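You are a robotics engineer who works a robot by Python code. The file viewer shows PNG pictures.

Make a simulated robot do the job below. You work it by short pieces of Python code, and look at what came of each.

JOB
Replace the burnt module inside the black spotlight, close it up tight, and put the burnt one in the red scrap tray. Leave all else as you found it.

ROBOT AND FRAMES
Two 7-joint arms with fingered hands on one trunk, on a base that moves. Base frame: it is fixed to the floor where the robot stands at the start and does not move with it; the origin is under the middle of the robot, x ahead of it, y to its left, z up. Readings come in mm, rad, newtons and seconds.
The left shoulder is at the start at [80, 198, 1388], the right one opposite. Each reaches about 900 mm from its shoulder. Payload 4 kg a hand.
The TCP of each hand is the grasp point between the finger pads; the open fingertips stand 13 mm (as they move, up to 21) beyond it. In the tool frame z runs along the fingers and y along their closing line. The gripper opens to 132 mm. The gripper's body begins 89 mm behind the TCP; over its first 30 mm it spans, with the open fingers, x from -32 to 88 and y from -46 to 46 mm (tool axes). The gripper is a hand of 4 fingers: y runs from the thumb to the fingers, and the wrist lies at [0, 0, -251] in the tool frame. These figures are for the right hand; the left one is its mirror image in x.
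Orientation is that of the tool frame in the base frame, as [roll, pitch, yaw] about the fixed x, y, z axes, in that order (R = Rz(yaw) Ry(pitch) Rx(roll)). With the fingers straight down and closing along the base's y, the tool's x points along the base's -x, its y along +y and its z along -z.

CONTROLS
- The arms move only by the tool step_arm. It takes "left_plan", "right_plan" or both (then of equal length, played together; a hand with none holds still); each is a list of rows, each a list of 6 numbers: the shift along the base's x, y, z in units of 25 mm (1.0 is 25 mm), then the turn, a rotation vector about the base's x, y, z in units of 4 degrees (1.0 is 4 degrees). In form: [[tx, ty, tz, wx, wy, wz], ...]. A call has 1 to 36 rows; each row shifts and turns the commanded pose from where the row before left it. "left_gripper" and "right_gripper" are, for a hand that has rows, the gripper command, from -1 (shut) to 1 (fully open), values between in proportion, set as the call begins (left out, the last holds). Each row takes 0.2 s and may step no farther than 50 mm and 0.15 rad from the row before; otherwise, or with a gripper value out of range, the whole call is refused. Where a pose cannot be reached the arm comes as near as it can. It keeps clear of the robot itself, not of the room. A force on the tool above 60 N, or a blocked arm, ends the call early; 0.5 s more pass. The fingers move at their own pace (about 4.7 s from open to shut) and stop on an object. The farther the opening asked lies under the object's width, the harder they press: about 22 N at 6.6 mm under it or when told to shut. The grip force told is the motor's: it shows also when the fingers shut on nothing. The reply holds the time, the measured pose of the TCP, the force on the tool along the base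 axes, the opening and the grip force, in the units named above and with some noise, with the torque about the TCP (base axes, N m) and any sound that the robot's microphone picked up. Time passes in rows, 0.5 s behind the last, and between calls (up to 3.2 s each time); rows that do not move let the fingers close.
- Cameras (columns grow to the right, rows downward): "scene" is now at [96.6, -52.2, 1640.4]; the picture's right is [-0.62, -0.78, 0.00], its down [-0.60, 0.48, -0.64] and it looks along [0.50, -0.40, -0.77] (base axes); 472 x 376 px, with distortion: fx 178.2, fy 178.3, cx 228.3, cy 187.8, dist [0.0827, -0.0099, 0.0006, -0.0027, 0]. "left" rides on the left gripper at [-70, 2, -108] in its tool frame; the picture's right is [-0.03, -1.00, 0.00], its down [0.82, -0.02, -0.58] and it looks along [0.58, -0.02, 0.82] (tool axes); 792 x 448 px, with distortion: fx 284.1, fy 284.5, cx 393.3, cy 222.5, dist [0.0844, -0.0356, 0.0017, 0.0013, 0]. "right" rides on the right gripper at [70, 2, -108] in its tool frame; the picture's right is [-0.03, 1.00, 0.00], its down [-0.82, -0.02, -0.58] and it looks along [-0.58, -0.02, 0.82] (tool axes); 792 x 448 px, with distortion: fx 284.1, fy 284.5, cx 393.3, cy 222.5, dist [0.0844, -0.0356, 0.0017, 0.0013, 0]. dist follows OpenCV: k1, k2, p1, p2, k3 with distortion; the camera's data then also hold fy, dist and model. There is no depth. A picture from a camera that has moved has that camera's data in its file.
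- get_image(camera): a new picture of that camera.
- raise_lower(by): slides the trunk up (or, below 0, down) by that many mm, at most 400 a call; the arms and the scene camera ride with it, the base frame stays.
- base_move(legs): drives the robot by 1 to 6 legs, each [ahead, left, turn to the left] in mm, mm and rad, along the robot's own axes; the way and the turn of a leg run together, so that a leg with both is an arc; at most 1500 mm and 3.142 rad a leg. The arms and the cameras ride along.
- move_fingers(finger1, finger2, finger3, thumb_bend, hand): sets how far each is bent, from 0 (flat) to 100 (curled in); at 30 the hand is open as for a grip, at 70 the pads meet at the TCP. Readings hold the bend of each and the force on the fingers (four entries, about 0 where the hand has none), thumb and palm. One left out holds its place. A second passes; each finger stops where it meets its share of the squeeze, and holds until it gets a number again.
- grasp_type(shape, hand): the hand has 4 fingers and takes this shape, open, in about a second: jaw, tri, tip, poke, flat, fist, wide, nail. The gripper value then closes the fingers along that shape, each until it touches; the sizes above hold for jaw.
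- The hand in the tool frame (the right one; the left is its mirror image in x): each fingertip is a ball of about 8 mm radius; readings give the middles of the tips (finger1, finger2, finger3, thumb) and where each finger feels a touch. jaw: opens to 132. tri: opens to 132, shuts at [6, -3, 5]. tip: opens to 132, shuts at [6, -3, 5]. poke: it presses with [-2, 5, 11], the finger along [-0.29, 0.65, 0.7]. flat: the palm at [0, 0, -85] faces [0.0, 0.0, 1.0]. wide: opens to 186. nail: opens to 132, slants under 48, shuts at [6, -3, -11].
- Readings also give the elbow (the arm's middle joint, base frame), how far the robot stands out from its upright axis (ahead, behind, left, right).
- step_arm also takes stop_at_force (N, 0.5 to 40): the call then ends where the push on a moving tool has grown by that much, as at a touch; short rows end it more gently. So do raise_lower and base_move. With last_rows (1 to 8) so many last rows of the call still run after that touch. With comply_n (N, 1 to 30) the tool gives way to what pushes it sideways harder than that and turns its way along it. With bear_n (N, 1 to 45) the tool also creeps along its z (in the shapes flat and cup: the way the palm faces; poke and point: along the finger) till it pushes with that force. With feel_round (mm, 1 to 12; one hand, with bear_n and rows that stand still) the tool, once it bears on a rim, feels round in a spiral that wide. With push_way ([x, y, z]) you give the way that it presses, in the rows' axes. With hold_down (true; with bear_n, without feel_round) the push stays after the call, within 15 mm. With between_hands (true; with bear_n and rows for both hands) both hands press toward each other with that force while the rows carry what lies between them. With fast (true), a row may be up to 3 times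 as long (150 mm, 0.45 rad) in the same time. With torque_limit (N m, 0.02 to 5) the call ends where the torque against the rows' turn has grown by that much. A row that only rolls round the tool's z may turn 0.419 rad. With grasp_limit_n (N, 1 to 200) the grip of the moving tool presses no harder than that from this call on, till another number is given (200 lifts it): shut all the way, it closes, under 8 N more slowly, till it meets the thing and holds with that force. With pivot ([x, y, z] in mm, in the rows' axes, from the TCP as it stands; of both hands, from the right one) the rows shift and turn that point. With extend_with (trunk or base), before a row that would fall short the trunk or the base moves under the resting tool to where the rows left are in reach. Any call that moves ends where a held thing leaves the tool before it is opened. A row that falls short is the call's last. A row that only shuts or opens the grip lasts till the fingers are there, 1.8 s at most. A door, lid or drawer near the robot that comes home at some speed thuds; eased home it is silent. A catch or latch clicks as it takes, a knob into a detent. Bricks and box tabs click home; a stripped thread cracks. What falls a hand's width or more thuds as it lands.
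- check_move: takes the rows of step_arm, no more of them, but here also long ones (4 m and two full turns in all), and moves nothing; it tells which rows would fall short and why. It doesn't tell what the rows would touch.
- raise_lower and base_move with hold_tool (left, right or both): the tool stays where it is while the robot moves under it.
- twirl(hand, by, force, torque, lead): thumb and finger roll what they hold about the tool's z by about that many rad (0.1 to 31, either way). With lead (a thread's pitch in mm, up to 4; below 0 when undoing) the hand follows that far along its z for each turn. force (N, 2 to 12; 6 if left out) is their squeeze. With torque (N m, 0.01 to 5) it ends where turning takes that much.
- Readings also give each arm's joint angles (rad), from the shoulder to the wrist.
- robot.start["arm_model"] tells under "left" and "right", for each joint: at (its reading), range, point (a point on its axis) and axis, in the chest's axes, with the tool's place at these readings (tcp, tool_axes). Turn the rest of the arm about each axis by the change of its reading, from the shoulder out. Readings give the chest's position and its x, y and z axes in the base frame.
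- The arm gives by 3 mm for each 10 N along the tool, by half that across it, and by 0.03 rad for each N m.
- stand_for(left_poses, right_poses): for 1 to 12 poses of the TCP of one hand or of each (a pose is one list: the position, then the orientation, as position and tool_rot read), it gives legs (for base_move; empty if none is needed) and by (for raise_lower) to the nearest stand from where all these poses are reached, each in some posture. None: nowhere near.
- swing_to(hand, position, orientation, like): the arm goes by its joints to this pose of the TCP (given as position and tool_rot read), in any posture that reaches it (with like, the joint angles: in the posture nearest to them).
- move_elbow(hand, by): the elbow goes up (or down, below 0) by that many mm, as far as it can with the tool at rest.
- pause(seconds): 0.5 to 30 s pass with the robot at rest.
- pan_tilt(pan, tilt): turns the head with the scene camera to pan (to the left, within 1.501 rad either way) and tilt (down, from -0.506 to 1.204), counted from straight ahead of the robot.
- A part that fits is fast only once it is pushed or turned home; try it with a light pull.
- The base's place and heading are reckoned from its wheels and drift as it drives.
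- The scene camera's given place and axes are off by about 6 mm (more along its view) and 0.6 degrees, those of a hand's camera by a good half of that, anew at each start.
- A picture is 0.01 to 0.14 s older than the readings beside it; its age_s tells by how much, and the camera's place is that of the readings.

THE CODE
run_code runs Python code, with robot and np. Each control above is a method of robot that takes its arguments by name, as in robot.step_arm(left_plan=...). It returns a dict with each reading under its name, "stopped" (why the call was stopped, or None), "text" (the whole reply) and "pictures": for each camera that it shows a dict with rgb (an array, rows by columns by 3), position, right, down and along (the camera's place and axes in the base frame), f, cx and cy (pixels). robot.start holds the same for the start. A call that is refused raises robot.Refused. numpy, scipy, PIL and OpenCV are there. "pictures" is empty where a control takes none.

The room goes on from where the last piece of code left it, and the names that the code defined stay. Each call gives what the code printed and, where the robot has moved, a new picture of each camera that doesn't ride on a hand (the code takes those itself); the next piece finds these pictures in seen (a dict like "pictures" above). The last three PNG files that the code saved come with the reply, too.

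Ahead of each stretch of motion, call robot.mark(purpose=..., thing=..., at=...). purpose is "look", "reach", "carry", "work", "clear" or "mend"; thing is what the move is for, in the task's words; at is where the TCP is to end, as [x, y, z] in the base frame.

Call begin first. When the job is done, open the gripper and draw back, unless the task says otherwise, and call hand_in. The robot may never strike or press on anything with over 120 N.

Request:
begin()

```text
The code runs in /workdir/runs/start0.
t: 0.0
left_position: [632.1, -71.7, 1042.2]
left_tool_rot: [3.139, -0.001, 3.14]
left_ft_force: [-0.2, -0.7, 0.0]
left_torque: [0.0, -0.01, 0.01]
left_opening: 131.8
left_finger_force: 0.0
left_shape: jaw
left_bend: [30.0, 30.0, 30.0, 30.0]
left_finger forces: [0.1, 0.0, 0.1, 0.0, 0.1, 0.1]
left_fingertips: [[-17.7, 74.1, 4.2], [18.6, 74.3, 4.9], [17.6, -74.4, 4.8], [-18.1, -74.3, 5.1]]
left_joint angles: [-0.454, 0.922, 0.354, 0.485, 2.367, 2.197, -1.892]
left_elbow: [357.9, 64.3, 1271.7]
right_position: [172.9, -474.2, 969.4]
right_tool_rot: [3.14, -0.002, -3.14]
right_ft_force: [0.1, -0.4, 0.9]
right_torque: [0.01, -0.03, 0.02]
right_opening: 131.9
right_finger_force: 0.0
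right_shape: jaw
right_bend: [30.0, 30.0, 30.0, 30.0]
right_finger forces: [0.0, 0.0, 0.0, 0.0, 0.1, 0.1]
right_fingertips: [[18.8, 74.2, 5.1], [-18.1, 74.4, 5.1], [-18.3, -74.2, 4.9], [18.6, -73.2, 4.8]]
right_joint angles: [1.253, -0.745, 1.23, 1.499, 2.061, 2.62, -0.763]
right_elbow: [78.8, -194.8, 1132.3]
trunk travel left (down, up): [-798.0, 42.0]
robot x, y, heading: [-0.8, -0.5, -0.004]
stands out: [727.0, 275.0, 287.0, 557.0]
chest position: [2.8, -1.9, 1389.1]
chest axes: [[1.0, 0.0, -0.002], [0.0, 1.0, 0.0013], [0.002, -0.0013, 1.0]]
head pan, tilt: [-0.67, 0.874]
at 0 s; pictures: scene
```

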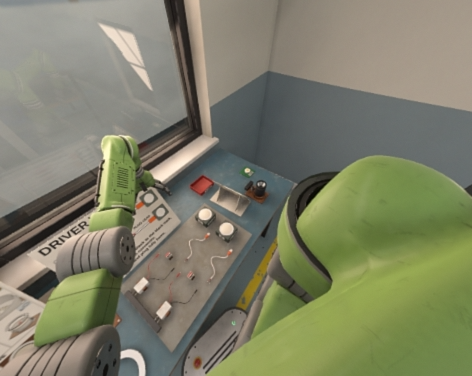

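```python
from PIL import Image
import cv2, json
print(robot.start.keys())
def save(p,name,scale=1,crop=None):
    im=Image.fromarray(p['rgb'])
    if crop: im=im.crop(crop)
    if scale!=1: im=im.resize((int(im.width*scale),int(im.height*scale)),Image.LANCZOS)
    im.save(name)
P={}
for c in ['scene','left','right']:
    r=robot.get_image(camera=c)
    P[c]=r['pictures'][c]
    print({k:v for k,v in P[c].items() if k!='rgb'})
save(P['scene'],'s.png',3); save(P['left'],'l.png',2); save(P['right'],'r.png',2)
print(robot.start['arm_model'])
```

```text
dict_keys(['stopped', 'text', 't', 'left_position', 'left_tool_rot', 'left_ft_force', 'left_torque', 'left_opening', 'left_finger_force', 'left_shape', 'left_bend', 'left_finger forces', 'left_fingertips', 'left_joint angles', 'left_elbow', 'right_position', 'right_tool_rot', 'right_ft_force', 'right_torque', 'right_opening', 'right_finger_force', 'right_shape', 'right_bend', 'right_finger forces', 'right_fingertips', 'right_joint angles', 'right_elbow', 'trunk travel left (down, up)', 'robot x, y, heading', 'stands out', 'chest position', 'chest axes', 'head pan, tilt', 'pictures', 'arm_model'])
{'position': array([  96.6,  -52.2, 1640.4]), 'right': array([-6.214e-01, -7.835e-01,  3.000e-04]), 'down': array([-0.6026,  0.4778, -0.6392]), 'along': array([ 0.5007, -0.3974, -0.769 ]), 'f': 178.2, 'cx': 228.3, 'cy': 187.8, 'fy': 178.3, 'dist': array([ 0.0827, -0.0099,  0.0006, -0.0027,  0.    ]), 'model': 'radial', 'age_s': 0.039}
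{'position': array([ 701.5,  -71.5, 1150. ]), 'right': array([ 0.0245, -0.9997, -0.0024]), 'down': array([-0.8159, -0.0213,  0.5778]), 'along': array([-0.5776, -0.0122, -0.8162]), 'f': 284.1, 'cx': 393.3, 'cy': 222.5, 'fy': 284.5, 'dist': array([ 0.0844, -0.0356,  0.0017,  0.0013,  0.    ]), 'model': 'radial', 'age_s': 0.032}
{'position': array([ 103.8, -473.3, 1077.9]), 'right': array([ 2.550e-02,  9.997e-01, -3.000e-04]), 'down': array([ 0.8167, -0.0206,  0.5767]), 'along': array([ 0.5765, -0.015 , -0.817 ]), 'f': 284.1, 'cx': 393.3, 'cy': 222.5, 'fy': 284.5, 'dist': array([ 0.0844, -0.0356,  0.0017,  0.0013,  0.    ]), 'model': 'radial', 'age_s': 0.022}
{'left': {'at': [-0.45431, 0.92223, 0.35448, 0.48573, 2.36632, 2.19719, -1.89159], 'range': [[-1.8675, 1.8675], [-1.15192, 2.16421], [-0.45379, 1.65806], [0.03491, 2.56563], [-2.86234, 2.86234], [-2.86234, 2.86234], [-3.00197, 3.00197]], 'point': [[77.0, 199.4, 100.1], [77.2, 199.3, 0.0], [197.6, 140.5, -101.1], [351.5, 65.3, -114.9], [443.8, 20.2, -131.4], [626.7, -69.1, -91.4], [627.0, -69.2, -161.4]], 'axis': [[-0.002, 0.0013, 1.0], [-0.4388, -0.8986, 0.0003], [-0.4388, -0.8986, 0.0003], [-0.4388, -0.8986, 0.0003], [-0.8817, 0.4306, -0.1928], [-0.2745, 0.8225, 0.4981], [-0.0031, 0.0015, 1.0]], 'slides': [False, False, False, False, False, False, False], 'tcp': [627.5, -69.5, -342.7], 'tool_axes': [[-1.0, 0.0001, -0.0031], [0.0001, 1.0, -0.0015], [0.0031, -0.0015, -1.0]]}, 'right': {'at': [1.2535, -0.74595, 1.22976, 1.49924, 2.06176, 2.62026, -0.76323], 'range': [[-1.8675, 1.8675], [-1.15192, 2.16421], [-0.45379, 1.65806], [0.03491, 2.56563], [-2.86234, 2.86234], [-2.86234, 2.86234], [-3.00197, 3.00197]], 'point': [[77.0, -195.6, 100.6], [77.2, -195.7, 0.6], [41.9, -87.6, -123.0], [76.4, -192.3, -254.7], [108.8, -291.0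, -248.4], [168.0, -471.5, -164.9], [168.2, -471.6, -234.9]], 'axis': [[0.002, -0.0013, -1.0], [-0.9501, -0.3119, -0.0015], [-0.9501, -0.3119, -0.0015], [-0.9501, -0.3119, -0.0015], [0.285, -0.87, 0.4023], [0.6273, -0.5994, -0.4972], [0.0032, -0.0016, -1.0]], 'slides': [False, False, False, False, False, False, False], 'tcp': [168.8, -471.9, -416.3], 'tool_axes': [[-1.0, -0.0001, -0.0032], [-0.0001, 1.0, -0.0016], [0.0032, -0.0016, -1.0]]}}
at 0 s; pictures: s.png, l.png, r.png
```

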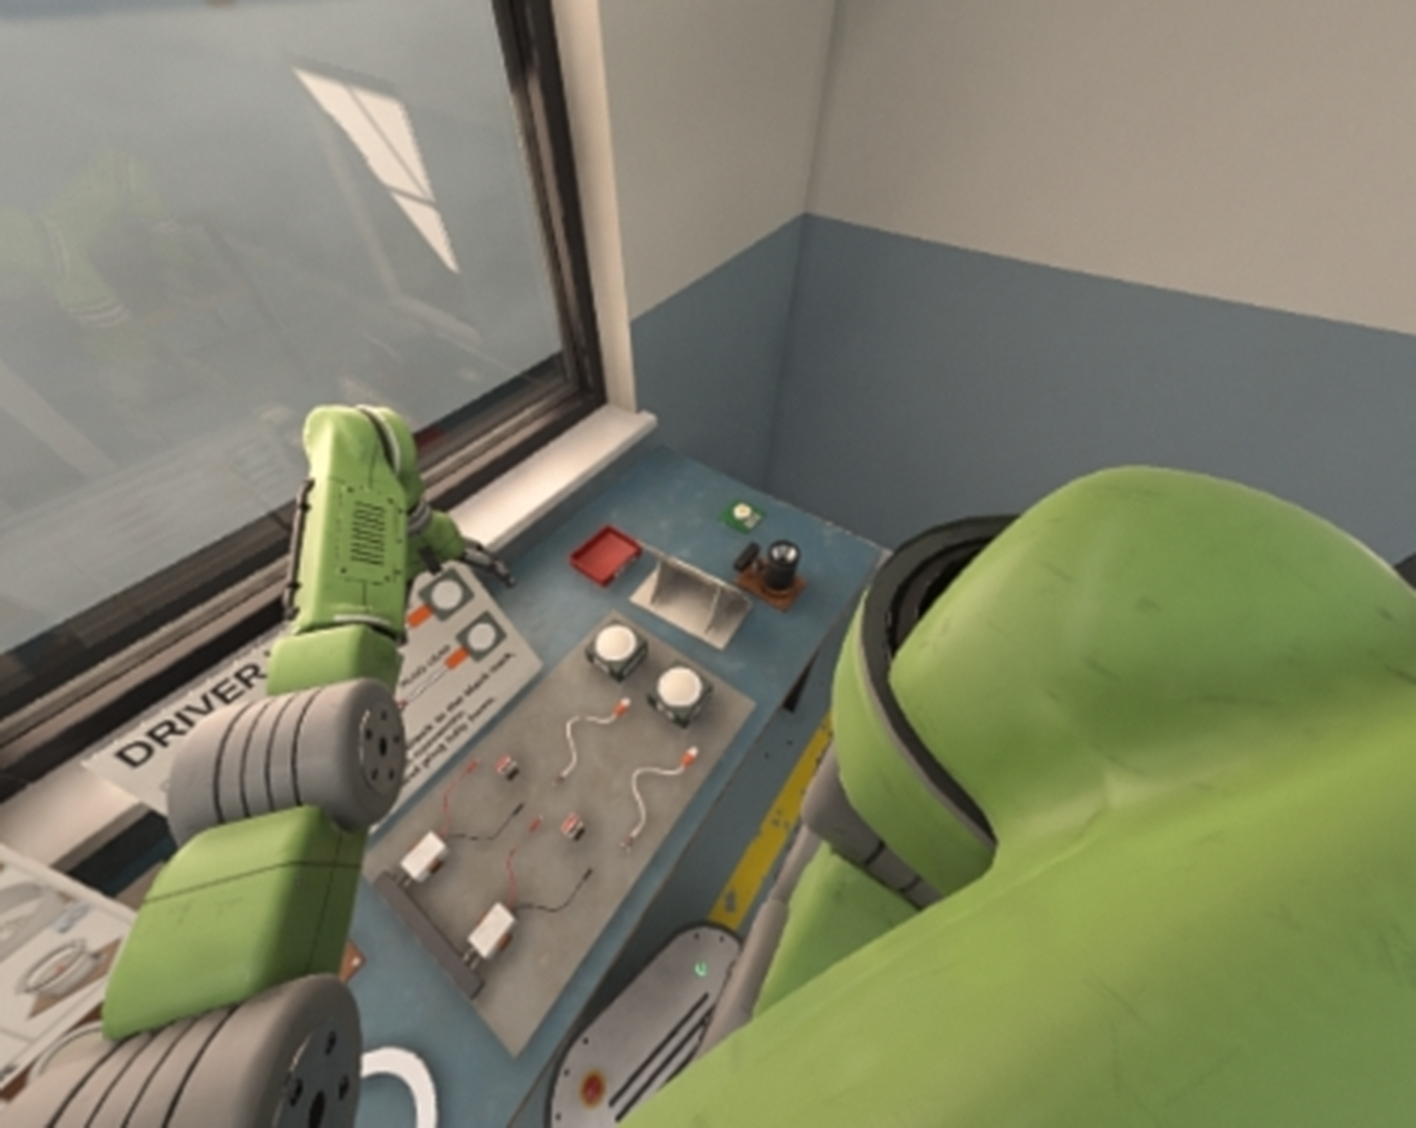

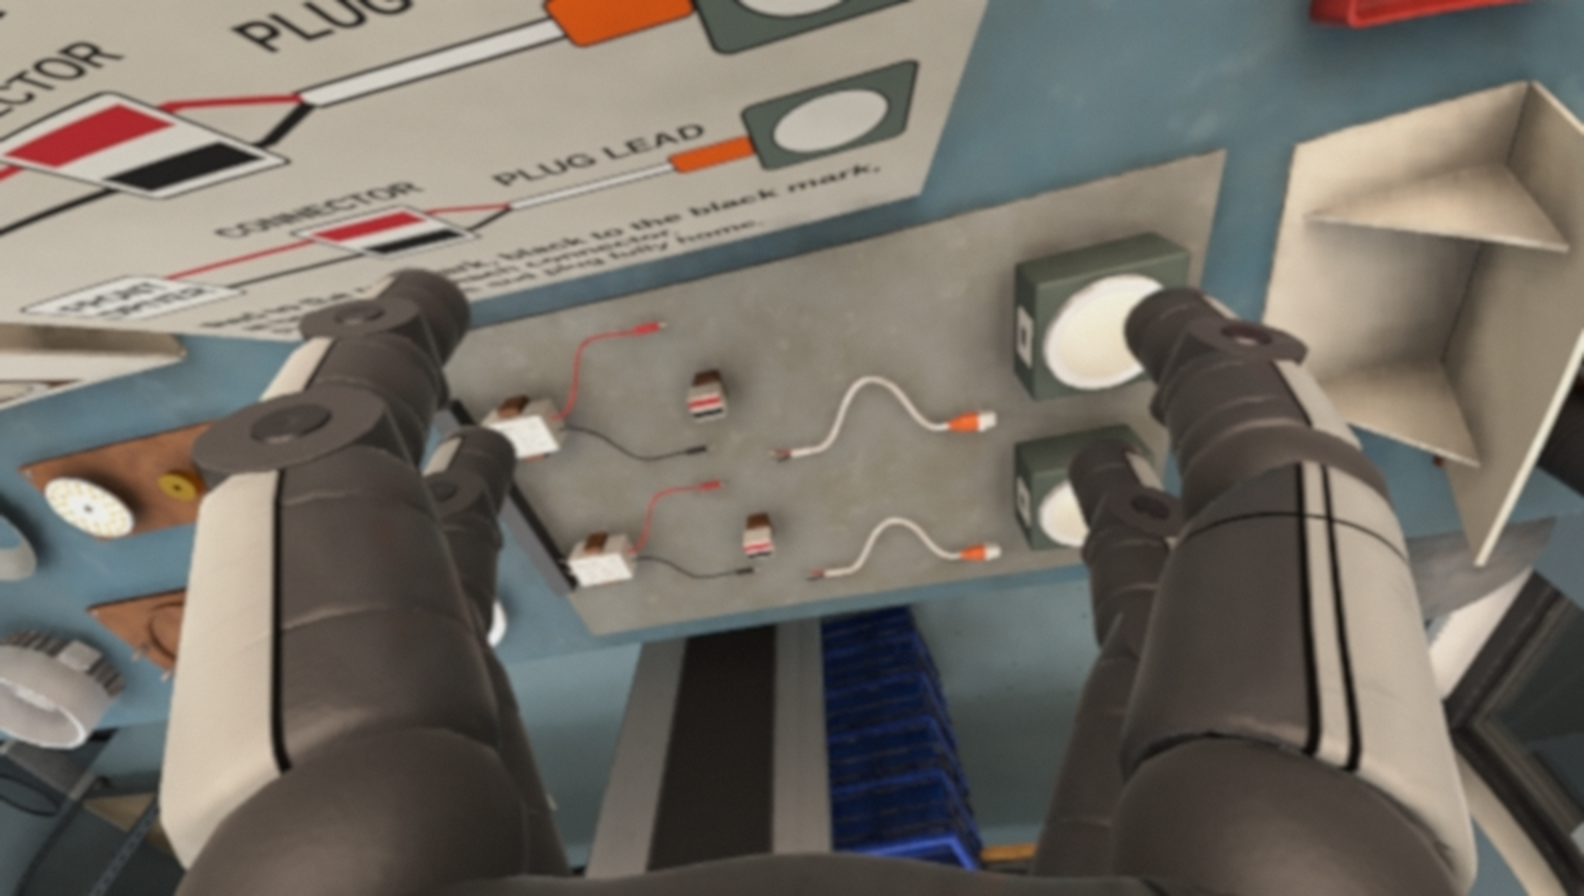

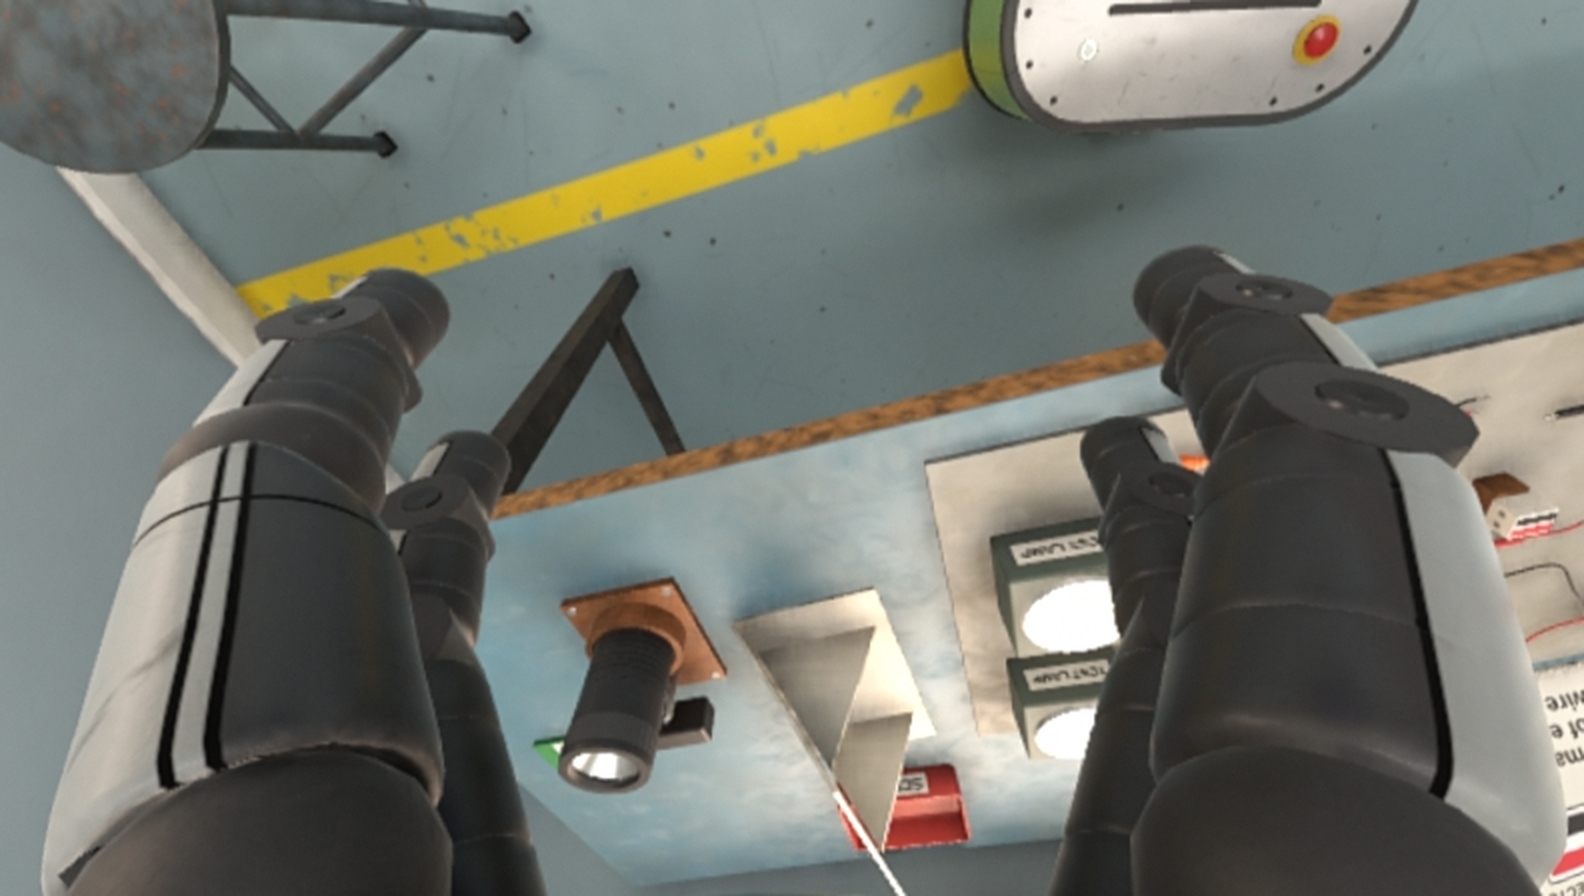

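```python
def ray(p,u,v):
    K=np.array([[p['f'],0,p['cx']],[0,p.get('fy',p['f']),p['cy']],[0,0,1.]])
    xy=cv2.undistortPointsIter(np.array([[[u,v]]],float),K,np.array(p['dist'],float),None,None,(cv2.TERM_CRITERIA_COUNT|cv2.TERM_CRITERIA_EPS,100,1e-9))[0,0]
    d=xy[0]*np.array(p['right'])+xy[1]*np.array(p['down'])+np.array(p['along'])
    return np.array(p['position'],float),d/np.linalg.norm(d)
def onz(p,u,v,z):
    o,d=ray(p,u,v); return o+d*(z-o[2])/d[2]
def proj(p,X):
    X=np.atleast_2d(np.array(X,float))-np.array(p['position'])
    c=np.stack([X@p['right'],X@p['down'],X@p['along']],1)
    K=np.array([[p['f'],0,p['cx']],[0,p.get('fy',p['f']),p['cy']],[0,0,1.]])
    uv,_=cv2.projectPoints(c,np.zeros(3),np.zeros(3),K,np.array(p['dist'],float))
    return uv[:,0,:]
def tri(*obs):
    A=np.zeros((3,3));b=np.zeros(3);rs=[]
    for p,u,v in obs:
        o,d=ray(p,u,v);M=np.eye(3)-np.outer(d,d);A+=M;b+=M@o;rs.append((o,M))
    X=np.linalg.solve(A,b)
    return X,[round(float(np.linalg.norm(M@(X-o))),1) for o,M in rs]
np.set_printoptions(precision=3,suppress=True,linewidth=150)
save(P['scene'],'s.png',12,(180,150,300,240))
save(P['right'],'r.png',6,(250,270,500,448))
```

```text
at 0 s; pictures: s.png, r.png
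```

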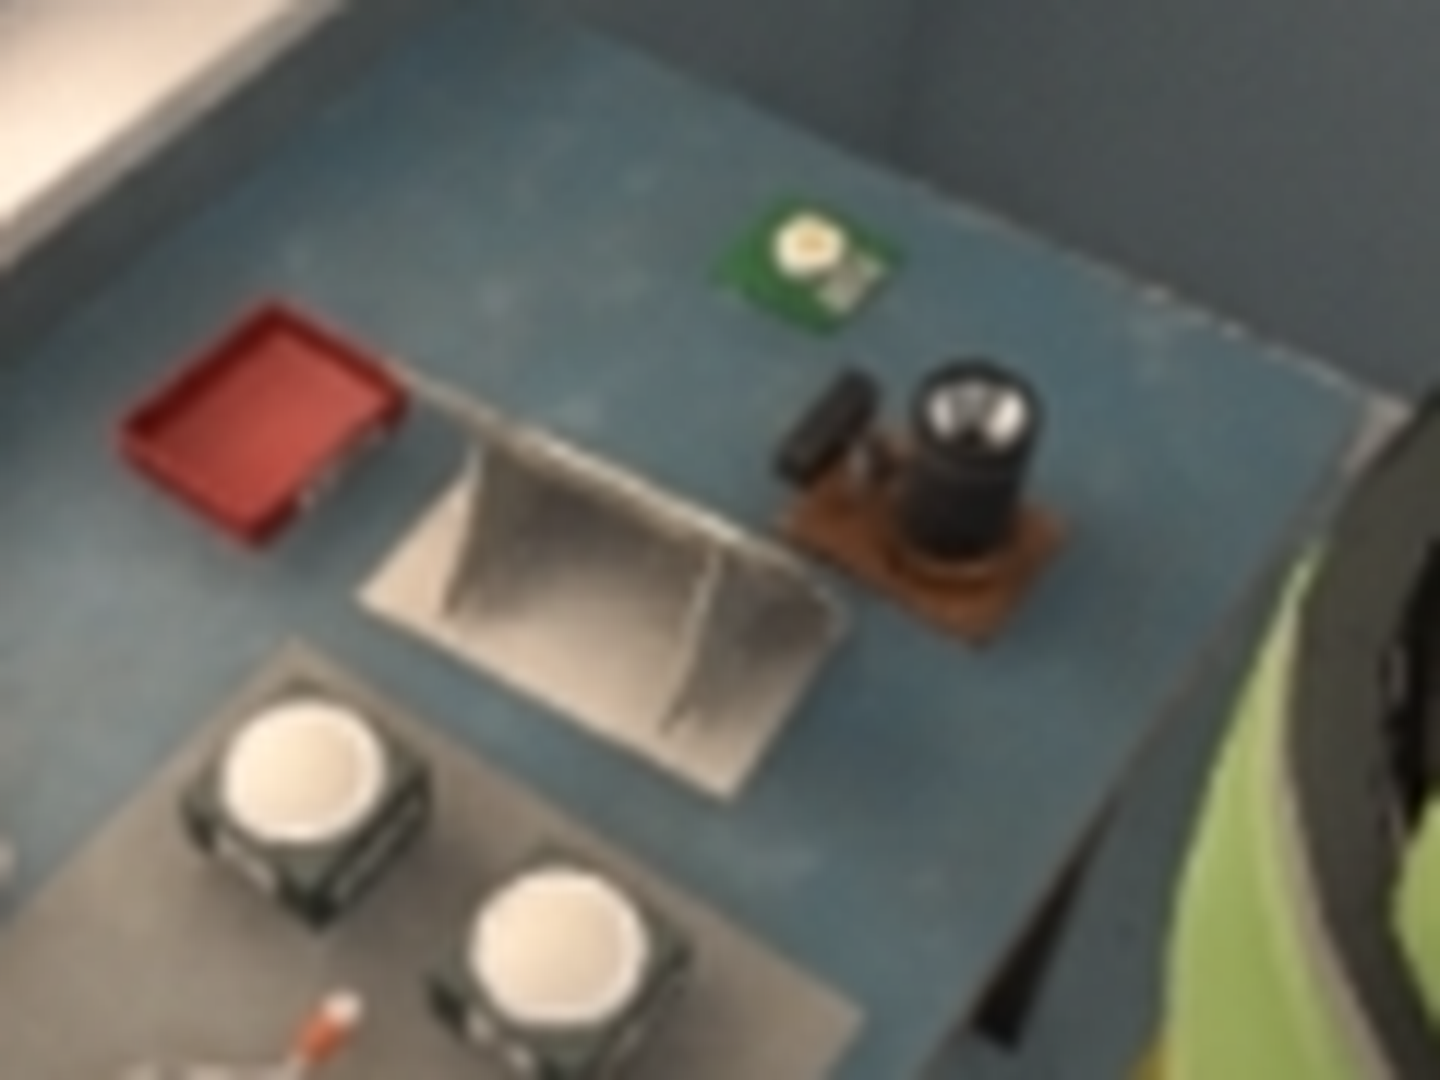

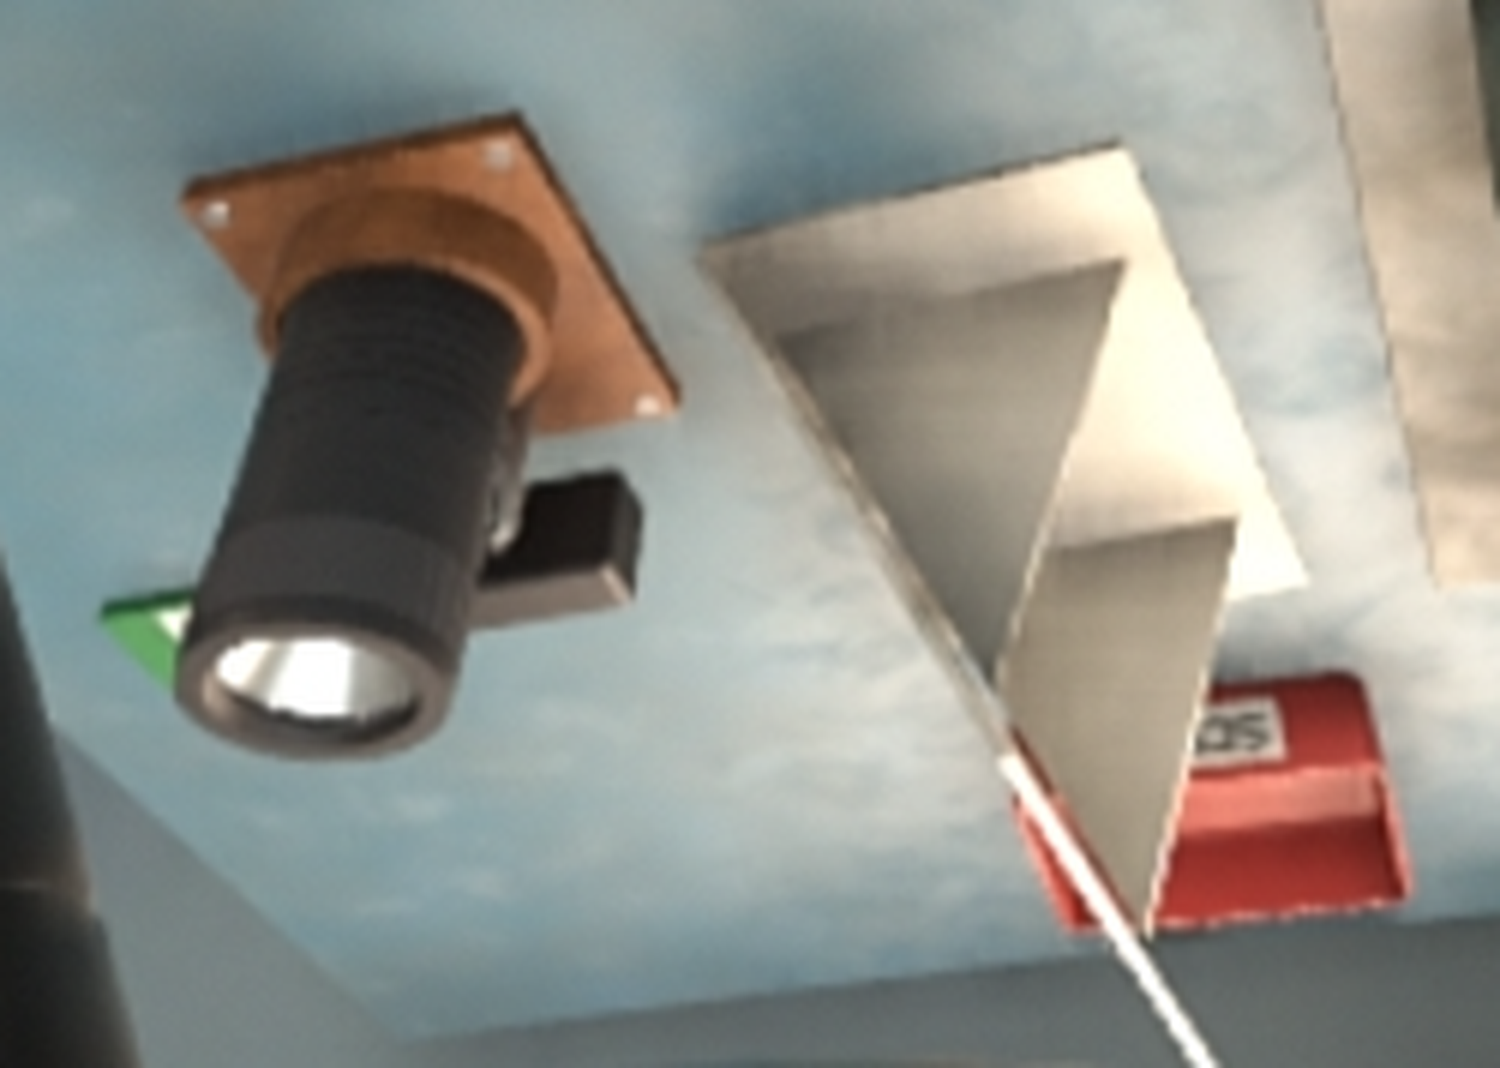

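```python
S=lambda X,Y:(P['scene'],180+X/12-.5,150+Y/12-.5)
Rr=lambda X,Y:(P['right'],250+X/6-.5,270+Y/6-.5)
for n,a,b in [('top',(975,415),(315,680)),('pl nr',(1070,525),(182,200)),('pl nl',(980,645),(518,125)),('pl fl',(778,525),(678,412)),('card nl',(730,800),(1125,148)),('card fl',(358,597),(1308,583)),('tray fl',(118,435),(1410,897)),('tray nl',(250,535),(1380,772)),('green nr',(905,258),(102,615)),('mat',(295,640),(1437,585)),('card top near',(845,600),(1010,765))]:
    print(n,tri(S(*a),Rr(*b)))
print(tri(S(862,1015),(P['right'],462,231)))
Lr=lambda X,Y:(P['left'],X/2-.5,Y/2-.5)
print(tri(S(295,640),Rr(1437,585),Lr(1227,150)))
print(tri(Rr(1437,585),Lr(1227,150)))
print(tri(Rr(1308,583),Lr(1296,147)))
print('card top near',tri(Rr(1010,765),Lr(1480,563)))
```

```text
top (array([ 498.174, -604.421,  882.701]), [0.7, 0.7])
pl nr (array([ 472.178, -666.342,  773.444]), [1.3, 1.3])
pl nl (array([ 445.668, -573.862,  775.91 ]), [2.8, 2.8])
pl fl (array([ 557.613, -540.976,  784.807]), [2.8, 2.8])
card nl (array([ 451.25 , -417.523,  783.447]), [3.7, 3.7])
card fl (array([ 651.613, -348.722,  784.917]), [3.3, 3.3])
tray fl (array([ 793.09 , -303.345,  813.516]), [1.4, 1.4])
tray nl (array([ 700.985, -323.655,  813.013]), [1.8, 1.8])
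green nr (array([ 661.255, -732.899,  779.745]), [1.3, 1.3])
mat (array([ 647.666, -309.772,  787.422]), [3.3, 3.3])
card top near (array([ 434.278, -455.748,  930.973]), [0.1, 0.1])
(array([ 335.125, -392.652,  781.797]), [6.3, 6.3])
(array([ 649.825, -311.017,  787.007]), [1.7, 5.0, 3.4])
(array([ 649.771, -310.217,  786.628]), [4.2, 4.2])
(array([ 651.872, -348.796,  784.663]), [3.4, 3.4])
card top near (array([ 469.111, -455.013,  916.904]), [1.5, 1.5])
at 0 s; pictures: none, as the robot has not moved
```

```python
def ortho(p,z,xr,yr,res=1.0,grid=100):
    xs=np.arange(xr[1],xr[0],-res); ys=np.arange(yr[1],yr[0],-res)
    X,Y=np.meshgrid(xs,ys,indexing='ij')
    pts=np.stack([X.ravel(),Y.ravel(),np.full(X.size,z)],1)-p['position']
    c=np.stack([pts@p['right'],pts@p['down'],pts@p['along']],1)
    x=c[:,0]/c[:,2];y=c[:,1]/c[:,2];r2=x*x+y*y;k1,k2,p1,p2,k3=p['dist']
    g=1+k1*r2+k2*r2*r2
    u=p['f']*(x*g+2*p1*x*y+p2*(r2+2*x*x))+p['cx']; v=p['fy']*(y*g+p1*(r2+2*y*y)+2*p2*x*y)+p['cy']
    bad=(c[:,2]<=0)|(r2>3.0); u[bad]=-10
    im=cv2.remap(p['rgb'],u.reshape(X.shape).astype('f'),v.reshape(X.shape).astype('f'),cv2.INTER_CUBIC)
    im=np.ascontiguousarray(im)
    if grid:
        ov=im.copy()
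        for gx in range(int(np.ceil(xr[0]/grid))*grid,int(xr[1])+1,grid):
            r=int(round((xr[1]-gx)/res)); cv2.line(ov,(0,r),(im.shape[1],r),(255,255,0),1); cv2.putText(im,str(gx),(2,r-2),0,0.45,(255,255,0),1); cv2.putText(ov,str(gx),(2,r-2),0,0.45,(255,255,0),1)
        for gy in range(int(np.ceil(yr[0]/grid))*grid,int(yr[1])+1,grid):
            r=int(round((yr[1]-gy)/res)); cv2.line(ov,(r,0),(r,im.shape[0]),(255,255,0),1); cv2.putText(im,str(gy),(r+2,12),0,0.45,(255,255,0),1); cv2.putText(ov,str(gy),(r+2,12),0,0.45,(255,255,0),1)
        im=cv2.addWeighted(im,.65,ov,.35,0)
    return im
Image.fromarray(np.hstack([ortho(P[c],0,(-600,1300),(-1500,600),2.5,200) for c in ['right','scene']])).save('a.png')
Image.fromarray(np.hstack([ortho(P[c],780,(0,1100),(-1000,200),1.4) for c in ['right','scene']])).save('b.png')
Image.fromarray(ortho(P['left'],0,(-1500,1000),(-1500,1500),2.5,200)).save('c.png')
```

```text
at 0 s; pictures: a.png, b.png, c.png
```

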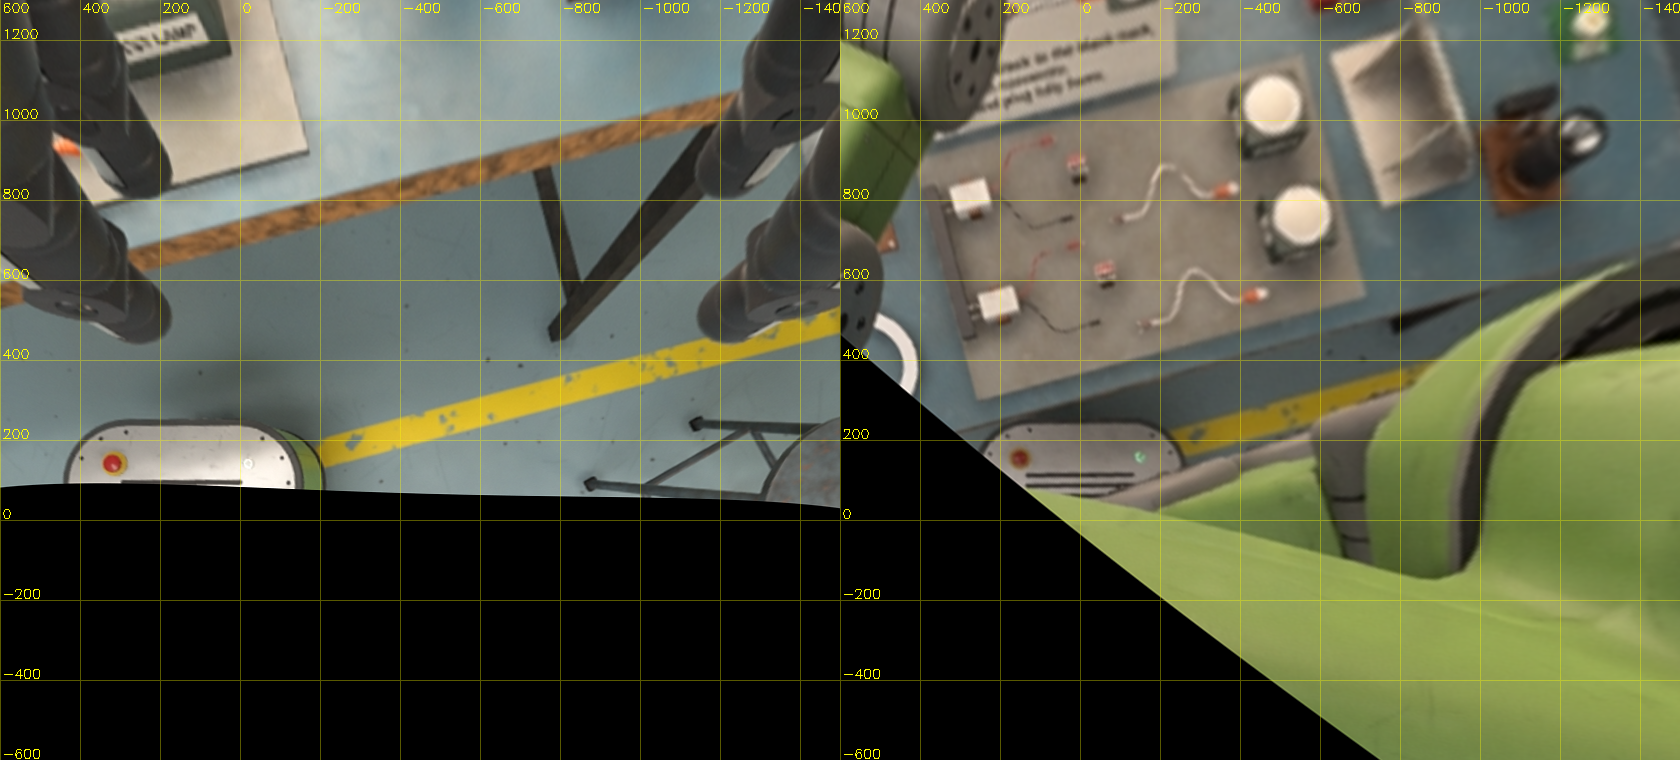

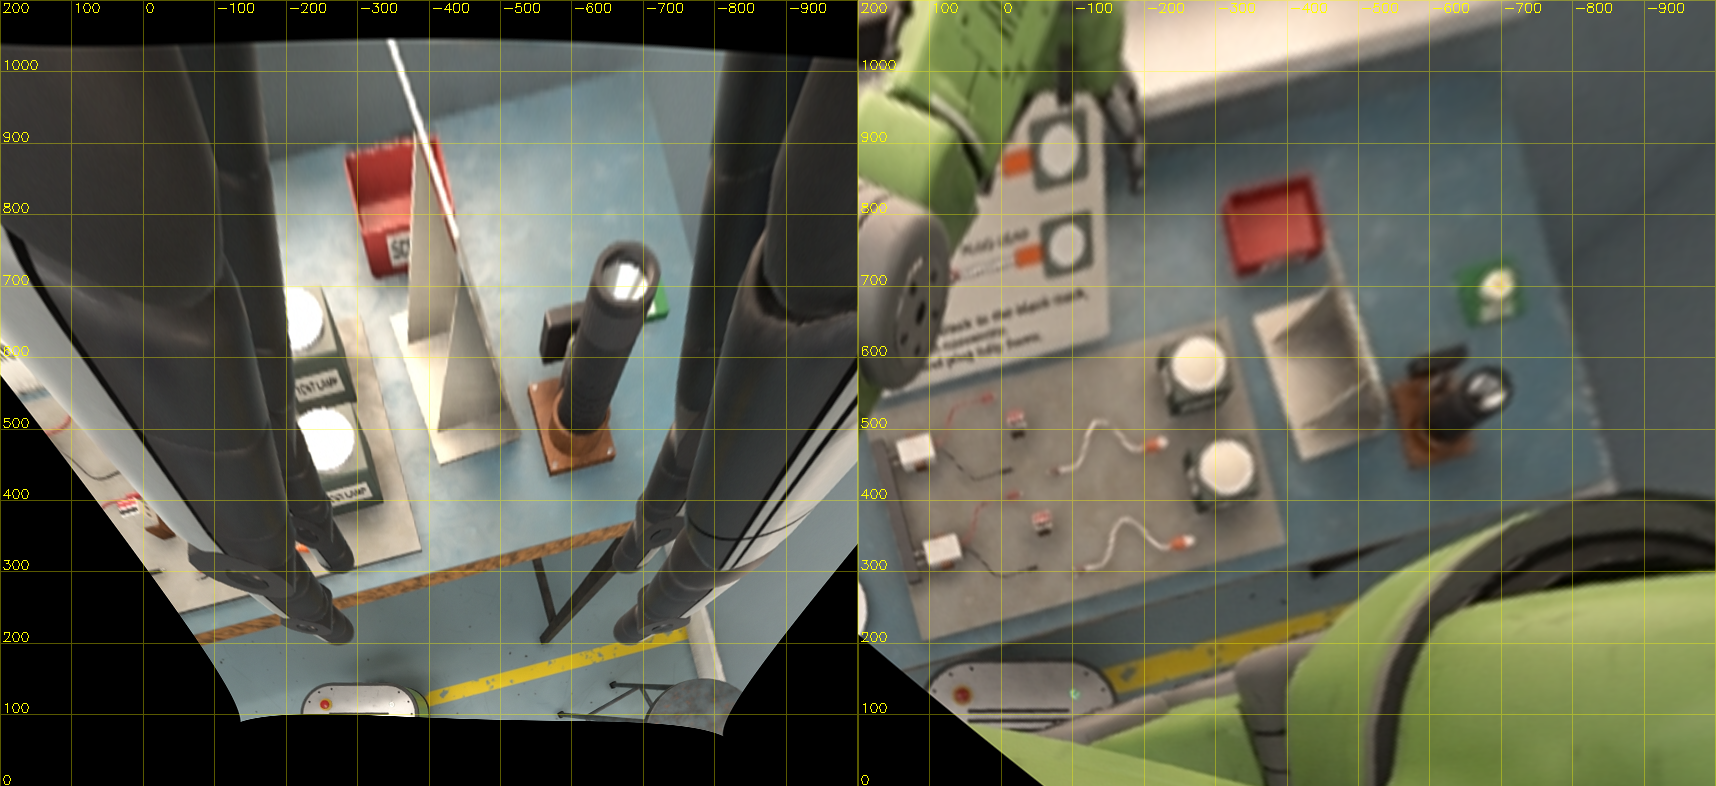

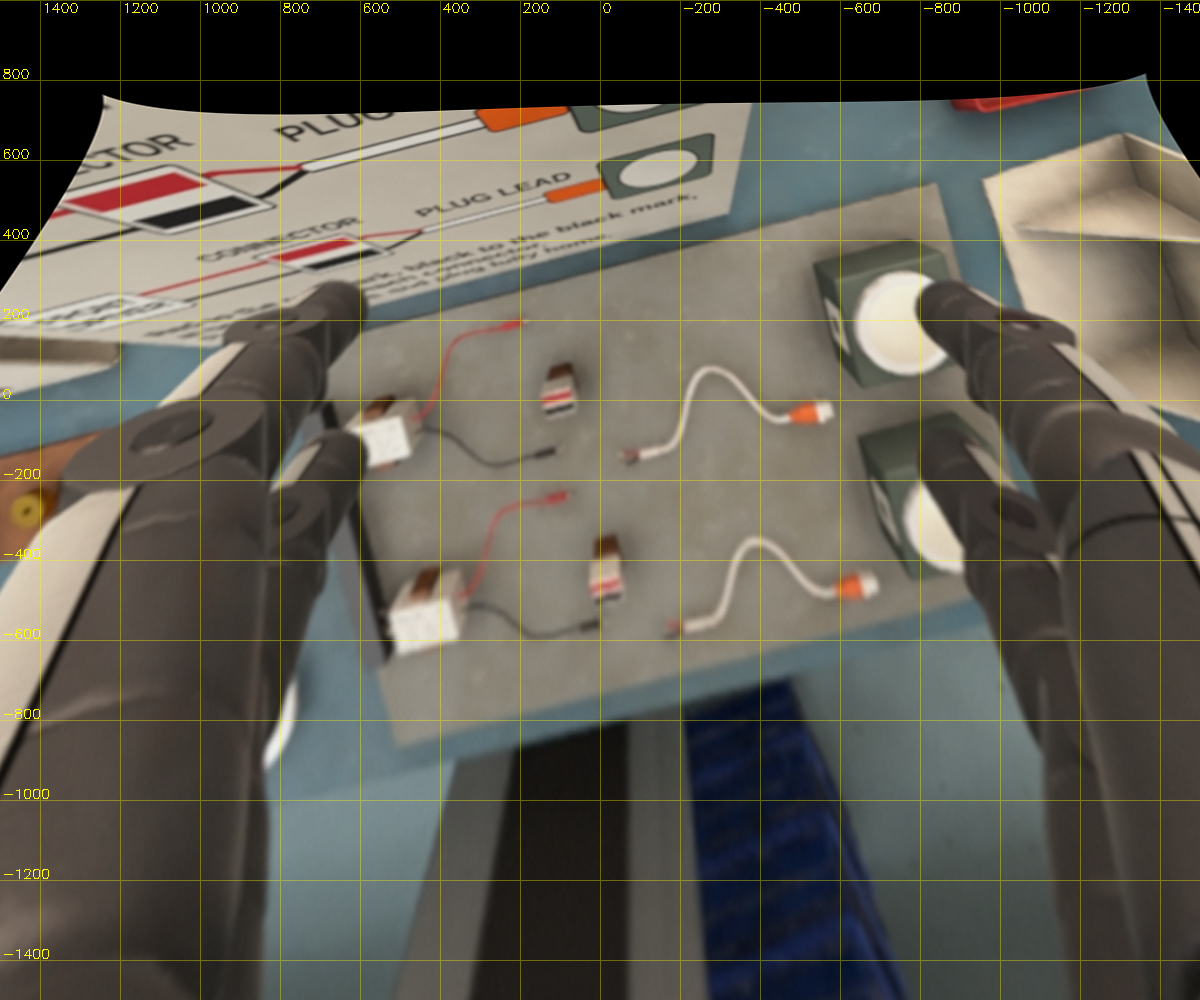

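```python
from scipy.spatial.transform import Rotation as Rot
from scipy.optimize import least_squares
AM=robot.start['arm_model']
def fk(h,q,pts=False):
    m=AM[h];R=np.eye(3);t=np.zeros(3);PP=[]
    for i in range(7):
        a=np.array(m['axis'][i]);a=a/np.linalg.norm(a);p=np.array(m['point'][i])
        PP.append(R@p+t)
        Ri=Rot.from_rotvec(a*(q[i]-m['at'][i])).as_matrix()
        t=R@(p-Ri@p)+t;R=R@Ri
    out=(R@np.array(m['tcp'])+t,R@np.array(m['tool_axes']).T)
    return out+(np.array(PP),) if pts else out
def Rdown(phi):  # tool x points along heading phi (rad), z down
    return np.array([[np.cos(phi),np.sin(phi),0],[np.sin(phi),-np.cos(phi),0],[0,0,-1.]]).T
def ik(h,p,R,q0):
    lo,hi=np.array(AM[h]['range']).T
    def f(q):
        pp,RR=fk(h,q);return np.r_[(pp-p),200*Rot.from_matrix(RR@R.T).as_rotvec(),0.5*(q-q0)]
    s=least_squares(f,np.clip(q0,lo+1e-3,hi-1e-3),bounds=(lo,hi));return s.x,np.linalg.norm(s.fun[:6])
def Rz(a): return Rot.from_euler('z',a).as_matrix()
q0=np.array(AM['right']['at'])
for B,hd,dz in [((95,-380),0.25,0),((95,-380),0.25,-100),((90,-350),0.1,-120),((95,-380),0.25,-150)]:
    print(B,hd,dz)
    ch=np.array([B[0],B[1],1389+dz])
    for n,X in [('ring',(498,-604,870)),('ring up',(498,-604,1000)),('new',(690,-685,790)),('tray',(755,-368,800)),('tray up',(755,-368,980)),('park',(480,-740,790))]:
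        q,e=ik('right',Rz(-hd)@(np.array(X)-ch),Rz(-hd)@Rdown(np.radians(194)),q0)
        print('  ',n,q,round(e,1))
```

```text
(95, -380) 0.25 0
   ring [ 0.438 -0.584  0.798  1.565  2.347  2.229  0.343] 0.0
   ring up [ 0.439 -0.762  1.277  1.544  1.845  2.862 -0.159] 0.0
   new [0.527 0.366 0.323 0.716 2.629 1.688 0.537] 0.0
   tray [-0.079  1.023 -0.21   0.329  2.776  1.31   1.288] 9.0
   tray up [-0.078  0.631  0.393  0.773  2.33   2.257  0.842] 0.0
   park [ 0.877 -0.401  0.699  1.245  2.543  1.875  0.101] 0.0
(95, -380) 0.25 -100
   ring [ 0.438 -0.649  1.042  1.648  1.905  2.797 -0.098] 0.0
   ring up [ 0.439 -1.039  1.658  1.56   1.845  2.862 -0.159] 28.8
   new [0.527 0.229 0.56  0.922 2.412 2.121 0.32 ] 0.0
   tray [-0.079  0.68   0.246  0.644  2.527  1.911  1.039] 0.0
   tray up [-0.078  0.697  0.479  0.847  1.963  2.735  0.475] 0.0
   park [ 0.877 -0.488  0.876  1.435  2.297  2.304 -0.144] 0.0
(90, -350) 0.1 -120
   ring [ 0.311 -0.577  1.169  1.467  1.845  2.862 -0.181] 0.0
   ring up [ 0.312 -0.877  1.658  1.443  1.845  2.862 -0.181] 39.9
   new [0.385 0.396 0.484 0.824 2.419 2.11  0.318] 0.0
   tray [-0.19   0.88   0.113  0.53   2.559  1.846  1.032] 0.0
   tray up [-0.189  0.869  0.379  0.733  2.063  2.619  0.536] 0.0
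   park [ 0.705 -0.368  0.888  1.35   2.239  2.389 -0.18 ] 0.0
(95, -380) 0.25 -150
   ring [ 0.439 -0.848  1.443  1.463  1.845  2.862 -0.159] 0.0
   ring up [ 0.439 -1.103  1.658  1.738  1.845  2.862 -0.159] 55.5
   new [0.527 0.214 0.645 0.983 2.275 2.338 0.182] 0.0
   tray [-0.078  0.635  0.349  0.733  2.409  2.13   0.921] 0.0
   tray up [-0.078  0.706  0.696  0.657  1.846  2.862  0.358] 0.0
   park [ 0.877 -0.522  1.001  1.469  2.12   2.547 -0.322] 0.0
at 0 s; pictures: none, as the robot has not moved
```

```python
def eul(R): return Rot.from_matrix(R).as_euler('xyz')
e=list(eul(Rdown(np.radians(194))))
r=robot.stand_for(right_poses=[list(X)+e for X in [(498,-604,870),(690,-685,790),(755,-368,800),(755,-368,980),(480,-740,790)]])
print(r)
```

```text
{'stopped': None, 'text': 'legs: [[225.0, -225.0, 0.0], [0.0, 0.0, 0.262]]\nby: -100.0', 'legs': [[225.0, -225.0, 0.0], [0.0, 0.0, 0.262]], 'by': -100.0, 'pictures': {}}
at 0 s; pictures: scene
```

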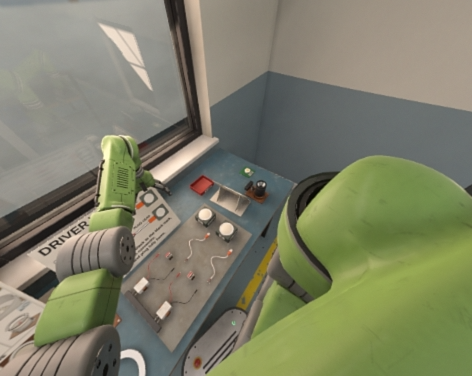

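```python
ST={'r':robot.start}
def upd(r):
    if 'right_position' in r: ST['r']=r
    return r
def pose(h):
    r=ST['r'];return np.array(r[h+'_position'],float),Rot.from_euler('xyz',r[h+'_tool_rot']).as_matrix()
def ease(n):
    t=np.linspace(0,1,n+1); return t if n<4 else 0.35*t+0.65*(3*t*t-2*t**3)
def rows_line(p0,R0,p1,R1,n):
    s=np.diff(ease(n));d=(np.array(p1,float)-p0)/25;w=np.degrees(Rot.from_matrix(R1@R0.T).as_rotvec())/4
    return [list(map(float,np.r_[d*k,w*k])) for k in s]
def show(r,h='right'):
    print('t',r['t'],'stopped',r['stopped'])
    p,R=np.array(r[h+'_position']),Rot.from_euler('xyz',r[h+'_tool_rot']).as_matrix()
    print(h,'pos',p,'phi',round(np.degrees(np.arctan2(R[1,0],R[0,0]))%360,1),'z',R[:,2],'F',r[h+'_ft_force'],'T',r[h+'_torque'],'open',r[h+'_opening'],'grip',r[h+'_finger_force'])
    print(' q',r[h+'_joint angles'],'ff',r[h+'_finger forces'],'chest',r['chest position'])
    ex={k:v for k,v in r.items() if k not in robot.start}
    if ex: print(' extra',ex)
p0,R0=pose('left')
rowsL=rows_line(p0,R0,(310,40,1010),Rdown(np.radians(275)),12)
print(robot.check_move(left_plan=rowsL)['text'])
```

```text
every row is in reach
left fingertips at the last pose, as now bent (base frame): [[233.0, 52.0, 1006.0], [236.0, 16.0, 1006.0], [383.0, 29.0, 1006.0], [380.0, 65.0, 1006.0]]
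at 0 s; pictures: scene
```

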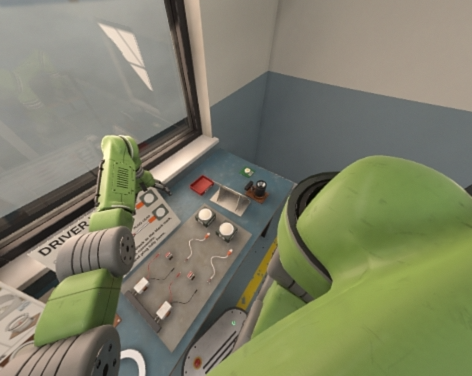

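```python
p0,R0=pose('right')
rowsR=rows_line(p0,R0,(360,-400,1035),Rdown(np.radians(262)),12)
c=robot.check_move(left_plan=rowsL,right_plan=rowsR)['text'];print(c)
if c.startswith('every row'):
    robot.mark(purpose='reach',thing='black spotlight',at=[360,-400,1035])
    r=upd(robot.step_arm(left_plan=rowsL,right_plan=rowsR));show(r);show(r,'left')
    H=[]
    def pic(c,name=None,scale=2):
        r=robot.get_image(camera=c);p=r['pictures'][c];upd(r);p['tcp']=pose('right');H.append(p)
        if name: save(p,name,scale)
        print('pic',len(H)-1,c,p['position']);return p
    pic('right','r.png');pic('left','l.png')
```

```text
right hand would fall short: row 7, 8, 9, 10, 11, 12 (row 7: the arm would meet the robot's body; short by 6.0 mm and 0.035 rad; another posture of the arm reaches the last pose; with extend_with the robot looks for a place from which the rows are in reach)
left fingertips at the last pose, as now bent (base frame): [[233.0, 52.0, 1006.0], [236.0, 16.0, 1006.0], [383.0, 29.0, 1006.0], [380.0, 65.0, 1006.0]]
right fingertips at the last pose, as now bent (base frame): [[283.0, -407.0, 1031.0], [288.0, -371.0, 1031.0], [435.0, -392.0, 1031.0], [430.0, -428.0, 1031.0]]
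at 0 s; pictures: scene
```

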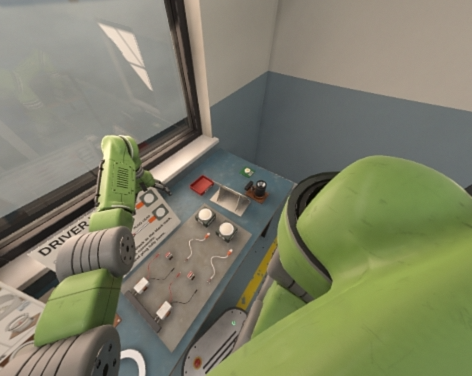

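```python
p0,R0=pose('right')
for j1 in (0.3,0.6,0.9):
  for rad in (320,380,440):
    out=[]
    for z in (960,1000,1040,1080):
        X=(79+rad*np.cos(j1),-197-rad*np.sin(j1),z)
        Xm=np.array((79+400*np.cos(1.0),-197-400*np.sin(1.0),969))
        rows=rows_line(p0,R0,Xm,R0,6)+rows_line(Xm,R0,X,Rdown(np.radians(262)),10)
        t=robot.check_move(right_plan=rows)['text']
        out.append('ok' if t.startswith('every') else t.split('\n')[0][28:110])
    print(j1,rad,out)
```

```text
0.3 320 ['ok', 'ok', " row 14, 15, 16 (row 14: the arm would meet the robot's body; short by 12.0 mm and", " row 12, 13, 14, 15, 16 (row 12: the arm would meet the robot's body; short by 8.0"]
0.3 380 ['ok', 'ok', 'ok', ' row 15, 16 (row 15: joint 3, 6 at its end (1 is at the shoulder); short by 24.0 m']
0.3 440 ['ok', 'ok', 'ok', 'ok']
0.6 320 ['ok', 'ok', " row 14, 15, 16 (row 14: the arm would meet the robot's body; short by 3.0 mm and ", " row 12, 13, 14, 15, 16 (row 12: the arm would meet the robot's body; short by 6.0"]
0.6 380 ['ok', 'ok', 'ok', ' row 15, 16 (row 15: joint 3, 6 at its end (1 is at the shoulder); short by 10.0 m']
0.6 440 ['ok', 'ok', 'ok', 'ok']
0.9 320 ['ok', 'ok', 'ok', ' row 14, 15, 16 (row 14: joint 3, 6 at its end (1 is at the shoulder); short by 16']
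0.9 380 ['ok', 'ok', 'ok', ' row 15, 16 (row 15: joint 3, 6 at its end (1 is at the shoulder); short by 6.0 mm']
0.9 440 ['ok', 'ok', 'ok', 'ok']
at 0 s; pictures: scene
```

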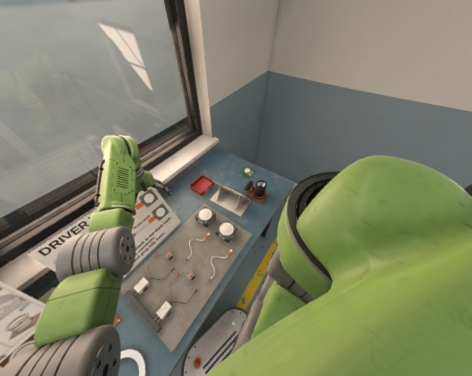

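```python
H=[]
def pic(c,name=None,scale=2):
    r=robot.get_image(camera=c);p=r['pictures'][c];upd(r);p['tcp']=pose('right');H.append(p)
    if name: save(p,name,scale)
    print('pic',len(H)-1,c,p['position']);return p
rowsR=rows_line(*pose('right'),(400,-440,1020),Rdown(np.radians(265)),12)
rowsL=rows_line(*pose('left'),(285,5,985),Rdown(np.radians(287)),12)
c=robot.check_move(left_plan=rowsL,right_plan=rowsR)['text'];print(c)
if c.startswith('every row'):
    robot.mark(purpose='reach',thing='black spotlight',at=[500,-710,970])
    r=upd(robot.step_arm(left_plan=rowsL,right_plan=rowsR));show(r);show(r,'left')
    pic('right','r.png');pic('left','l.png')
```

```text
every row is in reach
left fingertips at the last pose, as now bent (base frame): [[207.0, 1.0, 981.0], [217.0, -33.0, 981.0], [359.0, 10.0, 981.0], [348.0, 45.0, 981.0]]
right fingertips at the last pose, as now bent (base frame): [[324.0, -451.0, 1016.0], [327.0, -415.0, 1016.0], [474.0, -428.0, 1016.0], [471.0, -464.0, 1016.0]]
Traceback (most recent call last):
  File "code10", line 12, in <module>
    r=upd(robot.step_arm(left_plan=rowsL,right_plan=rowsR));show(r);show(r,'left')
          ~~~~~~~~~~~~~~^^^^^^^^^^^^^^^^^^^^^^^^^^^^^^^^^^
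Refused: row 3 steps farther than a row can; nothing moved
at 0 s; pictures: scene
```

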